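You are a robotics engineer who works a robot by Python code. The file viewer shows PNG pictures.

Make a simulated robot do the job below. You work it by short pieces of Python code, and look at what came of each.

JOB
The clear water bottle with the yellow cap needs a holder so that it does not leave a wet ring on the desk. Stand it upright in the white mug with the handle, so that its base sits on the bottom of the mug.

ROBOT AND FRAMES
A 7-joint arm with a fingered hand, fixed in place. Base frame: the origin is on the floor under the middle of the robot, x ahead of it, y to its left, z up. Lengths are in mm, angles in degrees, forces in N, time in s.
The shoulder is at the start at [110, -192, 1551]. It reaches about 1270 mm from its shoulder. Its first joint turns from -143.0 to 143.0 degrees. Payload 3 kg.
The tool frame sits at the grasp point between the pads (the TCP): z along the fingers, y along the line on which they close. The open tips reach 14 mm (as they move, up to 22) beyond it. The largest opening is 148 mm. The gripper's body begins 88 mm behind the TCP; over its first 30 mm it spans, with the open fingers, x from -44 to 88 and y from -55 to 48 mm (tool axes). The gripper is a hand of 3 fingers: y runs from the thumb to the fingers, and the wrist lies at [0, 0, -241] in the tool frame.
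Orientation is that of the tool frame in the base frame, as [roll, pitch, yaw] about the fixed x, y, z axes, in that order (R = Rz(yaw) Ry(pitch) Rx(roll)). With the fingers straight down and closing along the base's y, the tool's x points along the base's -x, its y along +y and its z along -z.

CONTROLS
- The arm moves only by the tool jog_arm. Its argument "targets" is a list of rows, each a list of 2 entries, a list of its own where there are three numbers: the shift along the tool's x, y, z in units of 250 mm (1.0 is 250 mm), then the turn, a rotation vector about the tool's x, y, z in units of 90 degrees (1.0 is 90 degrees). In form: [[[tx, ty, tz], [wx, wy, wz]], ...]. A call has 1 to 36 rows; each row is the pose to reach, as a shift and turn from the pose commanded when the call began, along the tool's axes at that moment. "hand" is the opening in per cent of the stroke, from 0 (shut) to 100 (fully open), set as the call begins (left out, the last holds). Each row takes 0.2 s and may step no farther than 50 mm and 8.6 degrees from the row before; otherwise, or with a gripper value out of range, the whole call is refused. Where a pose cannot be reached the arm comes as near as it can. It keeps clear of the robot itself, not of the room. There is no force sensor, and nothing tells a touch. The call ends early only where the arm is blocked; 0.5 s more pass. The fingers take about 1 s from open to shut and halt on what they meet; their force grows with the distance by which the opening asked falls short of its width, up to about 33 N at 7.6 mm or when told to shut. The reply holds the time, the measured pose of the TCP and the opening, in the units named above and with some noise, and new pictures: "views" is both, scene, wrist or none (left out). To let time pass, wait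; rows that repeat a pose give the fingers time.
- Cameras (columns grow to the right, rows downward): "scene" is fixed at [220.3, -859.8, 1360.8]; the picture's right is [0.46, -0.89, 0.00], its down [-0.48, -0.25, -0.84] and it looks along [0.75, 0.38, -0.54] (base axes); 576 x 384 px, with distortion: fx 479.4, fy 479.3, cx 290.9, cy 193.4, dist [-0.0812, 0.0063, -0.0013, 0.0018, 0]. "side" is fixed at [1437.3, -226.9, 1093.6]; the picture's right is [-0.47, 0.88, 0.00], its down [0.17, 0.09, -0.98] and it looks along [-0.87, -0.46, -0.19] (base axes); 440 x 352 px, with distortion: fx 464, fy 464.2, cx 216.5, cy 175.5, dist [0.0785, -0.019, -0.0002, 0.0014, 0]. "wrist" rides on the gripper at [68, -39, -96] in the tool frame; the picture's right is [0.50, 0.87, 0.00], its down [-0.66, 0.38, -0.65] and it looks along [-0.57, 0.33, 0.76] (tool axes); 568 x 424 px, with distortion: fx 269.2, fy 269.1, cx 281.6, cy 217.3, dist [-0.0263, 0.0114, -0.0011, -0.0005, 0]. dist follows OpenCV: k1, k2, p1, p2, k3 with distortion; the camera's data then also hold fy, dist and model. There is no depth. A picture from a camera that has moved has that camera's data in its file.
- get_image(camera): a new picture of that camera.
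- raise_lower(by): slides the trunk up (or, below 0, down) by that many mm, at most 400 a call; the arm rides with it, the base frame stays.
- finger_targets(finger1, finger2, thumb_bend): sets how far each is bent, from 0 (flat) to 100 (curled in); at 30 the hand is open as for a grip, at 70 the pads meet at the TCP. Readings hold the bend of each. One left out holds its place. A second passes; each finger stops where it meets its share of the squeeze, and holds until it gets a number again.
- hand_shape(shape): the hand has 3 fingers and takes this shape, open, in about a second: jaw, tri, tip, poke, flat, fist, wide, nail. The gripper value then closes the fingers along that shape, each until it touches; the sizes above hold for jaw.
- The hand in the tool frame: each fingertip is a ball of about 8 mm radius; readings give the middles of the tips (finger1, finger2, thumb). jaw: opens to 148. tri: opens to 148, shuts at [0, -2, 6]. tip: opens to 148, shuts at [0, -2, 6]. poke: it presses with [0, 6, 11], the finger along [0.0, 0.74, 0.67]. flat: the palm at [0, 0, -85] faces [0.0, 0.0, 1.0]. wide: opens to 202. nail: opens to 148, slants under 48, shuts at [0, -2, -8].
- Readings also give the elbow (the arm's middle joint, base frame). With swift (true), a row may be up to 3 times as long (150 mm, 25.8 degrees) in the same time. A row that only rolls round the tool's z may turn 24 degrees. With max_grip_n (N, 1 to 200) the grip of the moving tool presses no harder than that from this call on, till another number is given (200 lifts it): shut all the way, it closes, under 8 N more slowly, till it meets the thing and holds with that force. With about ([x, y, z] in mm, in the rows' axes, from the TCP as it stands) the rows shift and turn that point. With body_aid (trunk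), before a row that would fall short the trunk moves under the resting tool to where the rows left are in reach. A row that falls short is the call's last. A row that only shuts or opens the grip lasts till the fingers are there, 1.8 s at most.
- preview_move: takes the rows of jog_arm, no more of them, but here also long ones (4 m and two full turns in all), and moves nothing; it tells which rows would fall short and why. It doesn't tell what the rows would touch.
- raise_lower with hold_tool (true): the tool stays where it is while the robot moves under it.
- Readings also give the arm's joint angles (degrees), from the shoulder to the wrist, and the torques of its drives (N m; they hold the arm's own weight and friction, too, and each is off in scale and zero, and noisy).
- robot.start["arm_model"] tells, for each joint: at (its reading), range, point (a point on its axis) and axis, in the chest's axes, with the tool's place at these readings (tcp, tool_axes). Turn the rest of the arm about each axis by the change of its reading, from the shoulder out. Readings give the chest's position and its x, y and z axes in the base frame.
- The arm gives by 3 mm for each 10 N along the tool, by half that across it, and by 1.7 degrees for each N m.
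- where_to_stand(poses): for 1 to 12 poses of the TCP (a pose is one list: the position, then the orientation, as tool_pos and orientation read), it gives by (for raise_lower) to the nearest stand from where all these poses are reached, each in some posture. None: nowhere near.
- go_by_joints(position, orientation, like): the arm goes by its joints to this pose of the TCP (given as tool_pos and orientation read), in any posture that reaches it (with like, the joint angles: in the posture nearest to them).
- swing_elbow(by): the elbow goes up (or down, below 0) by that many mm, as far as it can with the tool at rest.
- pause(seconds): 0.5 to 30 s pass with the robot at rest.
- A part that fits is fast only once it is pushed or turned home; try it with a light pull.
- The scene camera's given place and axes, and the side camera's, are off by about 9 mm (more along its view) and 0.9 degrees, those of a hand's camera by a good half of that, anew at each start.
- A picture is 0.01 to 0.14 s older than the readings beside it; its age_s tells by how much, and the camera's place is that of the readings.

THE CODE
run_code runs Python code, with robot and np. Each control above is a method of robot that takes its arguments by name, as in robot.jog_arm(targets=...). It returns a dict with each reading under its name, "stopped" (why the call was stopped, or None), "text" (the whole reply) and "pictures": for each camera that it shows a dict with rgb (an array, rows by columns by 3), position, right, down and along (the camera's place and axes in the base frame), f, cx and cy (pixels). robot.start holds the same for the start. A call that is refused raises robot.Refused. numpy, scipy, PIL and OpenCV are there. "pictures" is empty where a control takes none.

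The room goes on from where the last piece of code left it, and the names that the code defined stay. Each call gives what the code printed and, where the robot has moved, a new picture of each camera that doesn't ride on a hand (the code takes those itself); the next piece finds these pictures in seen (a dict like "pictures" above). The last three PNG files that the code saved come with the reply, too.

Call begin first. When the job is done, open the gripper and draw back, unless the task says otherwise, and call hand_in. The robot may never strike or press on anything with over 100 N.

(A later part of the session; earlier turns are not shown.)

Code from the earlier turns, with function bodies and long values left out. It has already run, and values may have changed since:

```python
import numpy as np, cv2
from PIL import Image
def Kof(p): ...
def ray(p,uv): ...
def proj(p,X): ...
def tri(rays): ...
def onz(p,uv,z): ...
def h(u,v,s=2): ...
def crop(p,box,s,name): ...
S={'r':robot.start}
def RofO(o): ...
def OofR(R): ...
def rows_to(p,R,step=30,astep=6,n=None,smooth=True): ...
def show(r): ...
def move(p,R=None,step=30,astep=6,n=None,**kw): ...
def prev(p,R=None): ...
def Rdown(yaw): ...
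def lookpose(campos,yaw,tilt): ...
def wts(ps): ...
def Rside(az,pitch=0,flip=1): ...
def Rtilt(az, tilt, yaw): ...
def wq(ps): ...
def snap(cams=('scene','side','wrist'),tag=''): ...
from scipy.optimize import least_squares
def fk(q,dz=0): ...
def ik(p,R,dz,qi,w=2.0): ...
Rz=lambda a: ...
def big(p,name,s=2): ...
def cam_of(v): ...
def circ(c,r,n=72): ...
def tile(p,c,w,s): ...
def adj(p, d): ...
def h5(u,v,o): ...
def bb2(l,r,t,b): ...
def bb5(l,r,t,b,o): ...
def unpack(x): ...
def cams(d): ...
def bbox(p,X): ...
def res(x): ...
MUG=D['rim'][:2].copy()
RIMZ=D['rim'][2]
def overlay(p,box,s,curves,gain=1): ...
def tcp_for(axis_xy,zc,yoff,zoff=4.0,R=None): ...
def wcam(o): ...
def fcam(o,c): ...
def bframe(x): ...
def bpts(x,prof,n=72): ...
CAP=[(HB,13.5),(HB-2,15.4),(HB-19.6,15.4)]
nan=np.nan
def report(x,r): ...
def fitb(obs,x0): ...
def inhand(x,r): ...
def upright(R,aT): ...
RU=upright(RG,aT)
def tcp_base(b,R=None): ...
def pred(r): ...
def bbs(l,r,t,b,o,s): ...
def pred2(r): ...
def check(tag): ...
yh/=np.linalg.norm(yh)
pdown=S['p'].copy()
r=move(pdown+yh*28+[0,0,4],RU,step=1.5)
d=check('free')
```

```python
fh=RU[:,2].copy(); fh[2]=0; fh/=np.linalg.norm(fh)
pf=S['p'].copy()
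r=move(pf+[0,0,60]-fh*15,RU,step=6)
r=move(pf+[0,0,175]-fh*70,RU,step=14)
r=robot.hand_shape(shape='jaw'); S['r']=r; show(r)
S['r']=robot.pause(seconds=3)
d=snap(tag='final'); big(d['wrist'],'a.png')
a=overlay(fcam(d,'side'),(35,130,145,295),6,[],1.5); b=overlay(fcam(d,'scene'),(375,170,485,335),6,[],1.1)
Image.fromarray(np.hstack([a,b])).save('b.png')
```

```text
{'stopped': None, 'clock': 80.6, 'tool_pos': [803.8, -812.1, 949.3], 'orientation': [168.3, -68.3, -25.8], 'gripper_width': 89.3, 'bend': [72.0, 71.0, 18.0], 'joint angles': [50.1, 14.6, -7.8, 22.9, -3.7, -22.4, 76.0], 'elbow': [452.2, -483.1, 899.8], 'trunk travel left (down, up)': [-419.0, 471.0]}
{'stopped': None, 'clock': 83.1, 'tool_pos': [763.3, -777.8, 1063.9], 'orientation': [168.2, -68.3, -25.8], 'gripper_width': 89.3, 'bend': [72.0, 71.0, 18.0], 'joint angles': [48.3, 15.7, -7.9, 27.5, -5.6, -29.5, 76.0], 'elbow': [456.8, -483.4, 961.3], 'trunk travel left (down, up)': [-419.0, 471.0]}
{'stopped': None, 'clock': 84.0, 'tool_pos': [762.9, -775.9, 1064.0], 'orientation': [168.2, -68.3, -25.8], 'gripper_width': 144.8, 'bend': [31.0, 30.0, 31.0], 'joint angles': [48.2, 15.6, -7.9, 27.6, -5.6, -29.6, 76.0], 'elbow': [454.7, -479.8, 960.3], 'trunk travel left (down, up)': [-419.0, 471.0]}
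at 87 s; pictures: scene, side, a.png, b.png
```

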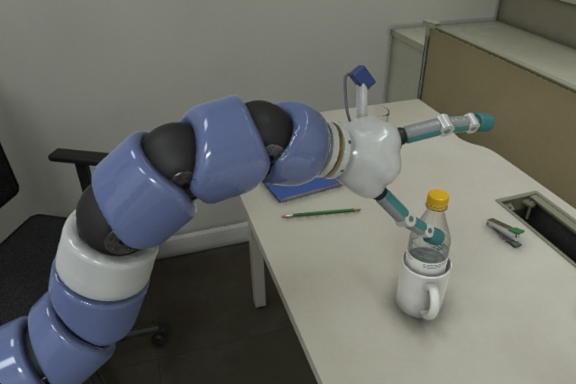

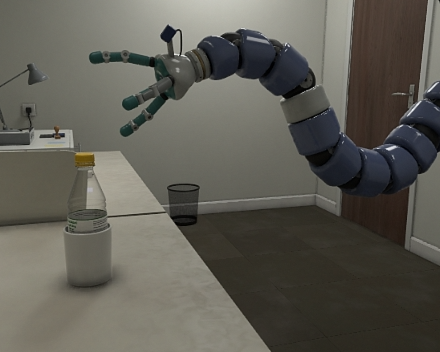

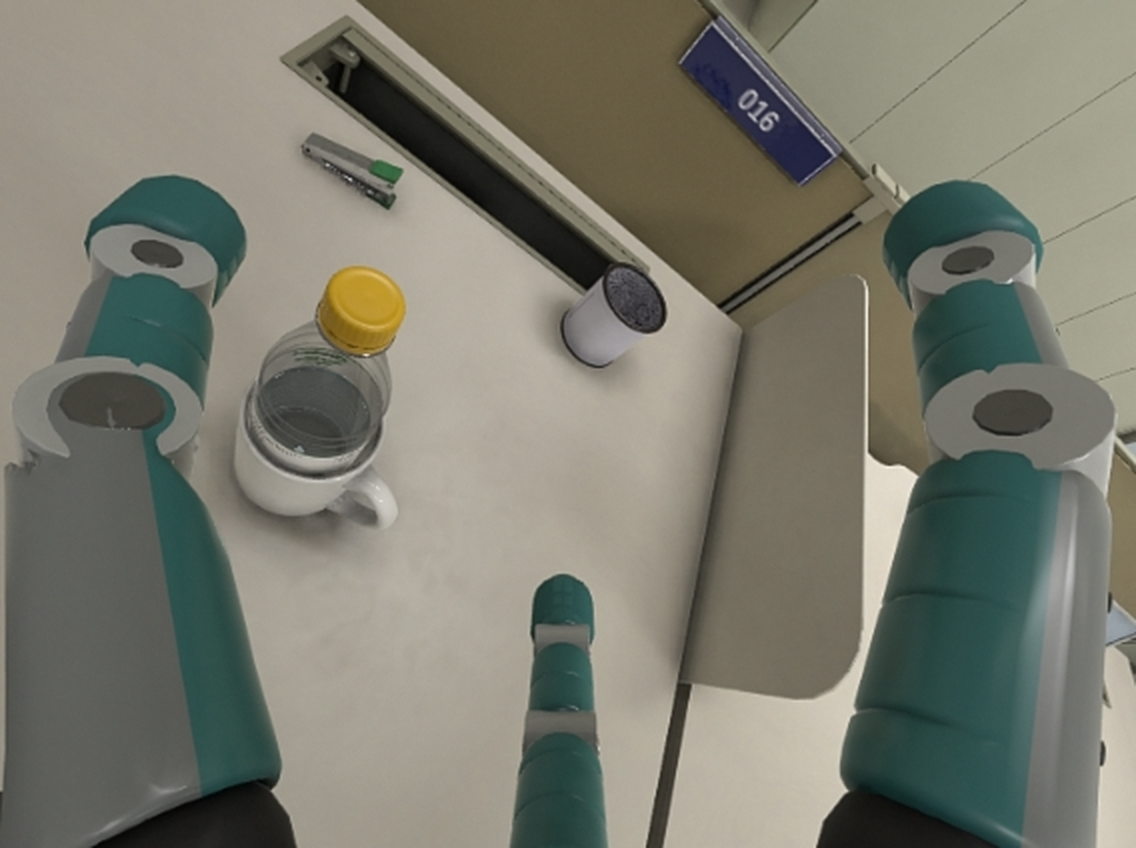

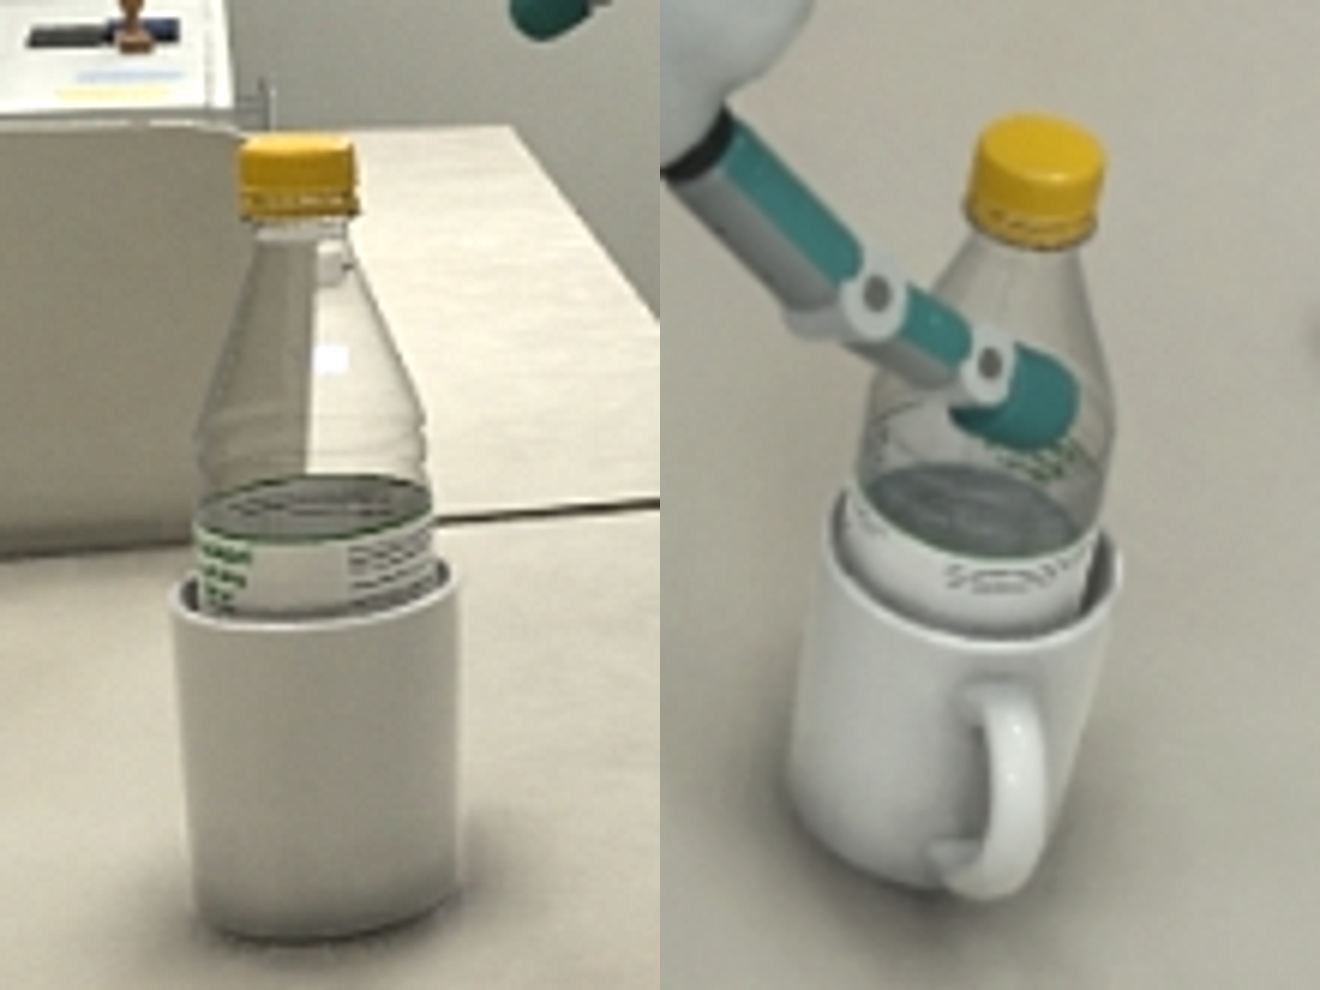

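```python
r=move(S['p']+[0,90,60],RU,step=15)
def fitc(obs,mk,x0):
    def f(x): return np.concatenate([((bbox(p,mk(x))-b))[~np.isnan(b)] for p,b in obs])
    s=least_squares(f,x0); print(s.x,'max res px',np.abs(s.fun).max()); return s.x
o1,o2=(35,130),(375,170)
c=fitc([(fcam(d,'side'),bbs(238,358,135,222,o1,6)),(fcam(d,'scene'),bbs(966-660,1107-660,114,249,o2,6)),(wcam(d),bb2(318,406,267,353))],lambda x:bpts([*x,0,0],CAP),[852,-782,756])
m=fitc([(fcam(d,'side'),bbs(169,457,nan,631,o1,6)),(fcam(d,'scene'),bbs(824-660,1125-660,nan,650,o2,6))],lambda x:circ([*x,RIMZ],39.9),[852,-782])
print('base z',c[2],'cap offset from mug centre',c[:2]-m,'mug shift',m-MUG)
```

```text
{'stopped': None, 'clock': 89.1, 'tool_pos': [762.8, -687.5, 1123.9], 'orientation': [168.2, -68.3, -25.8], 'gripper_width': 147.8, 'bend': [30.0, 30.0, 30.0], 'joint angles': [38.0, 16.1, -6.2, 31.1, -12.5, -34.4, 78.1], 'elbow': [485.0, -427.5, 993.0], 'trunk travel left (down, up)': [-419.0, 471.0]}
[ 852.91 -779.09  757.67] max res px 1.0869383255424907
[ 851.83 -781.53] max res px 0.3914030529041952
base z 757.6721386466407 cap offset from mug centre [1.08 2.44] mug shift [2.07 4.4 ]
at 89 s; pictures: scene, side
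```

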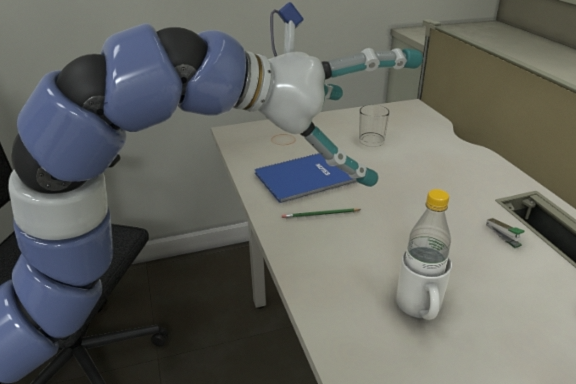

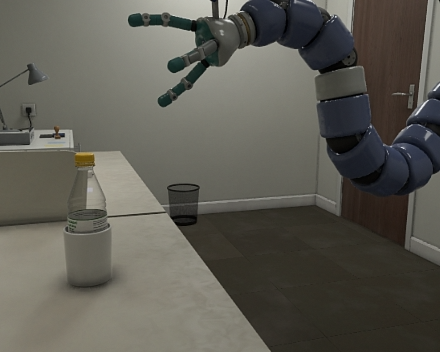

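Request:
hand_in()

```text
Handed in.
```

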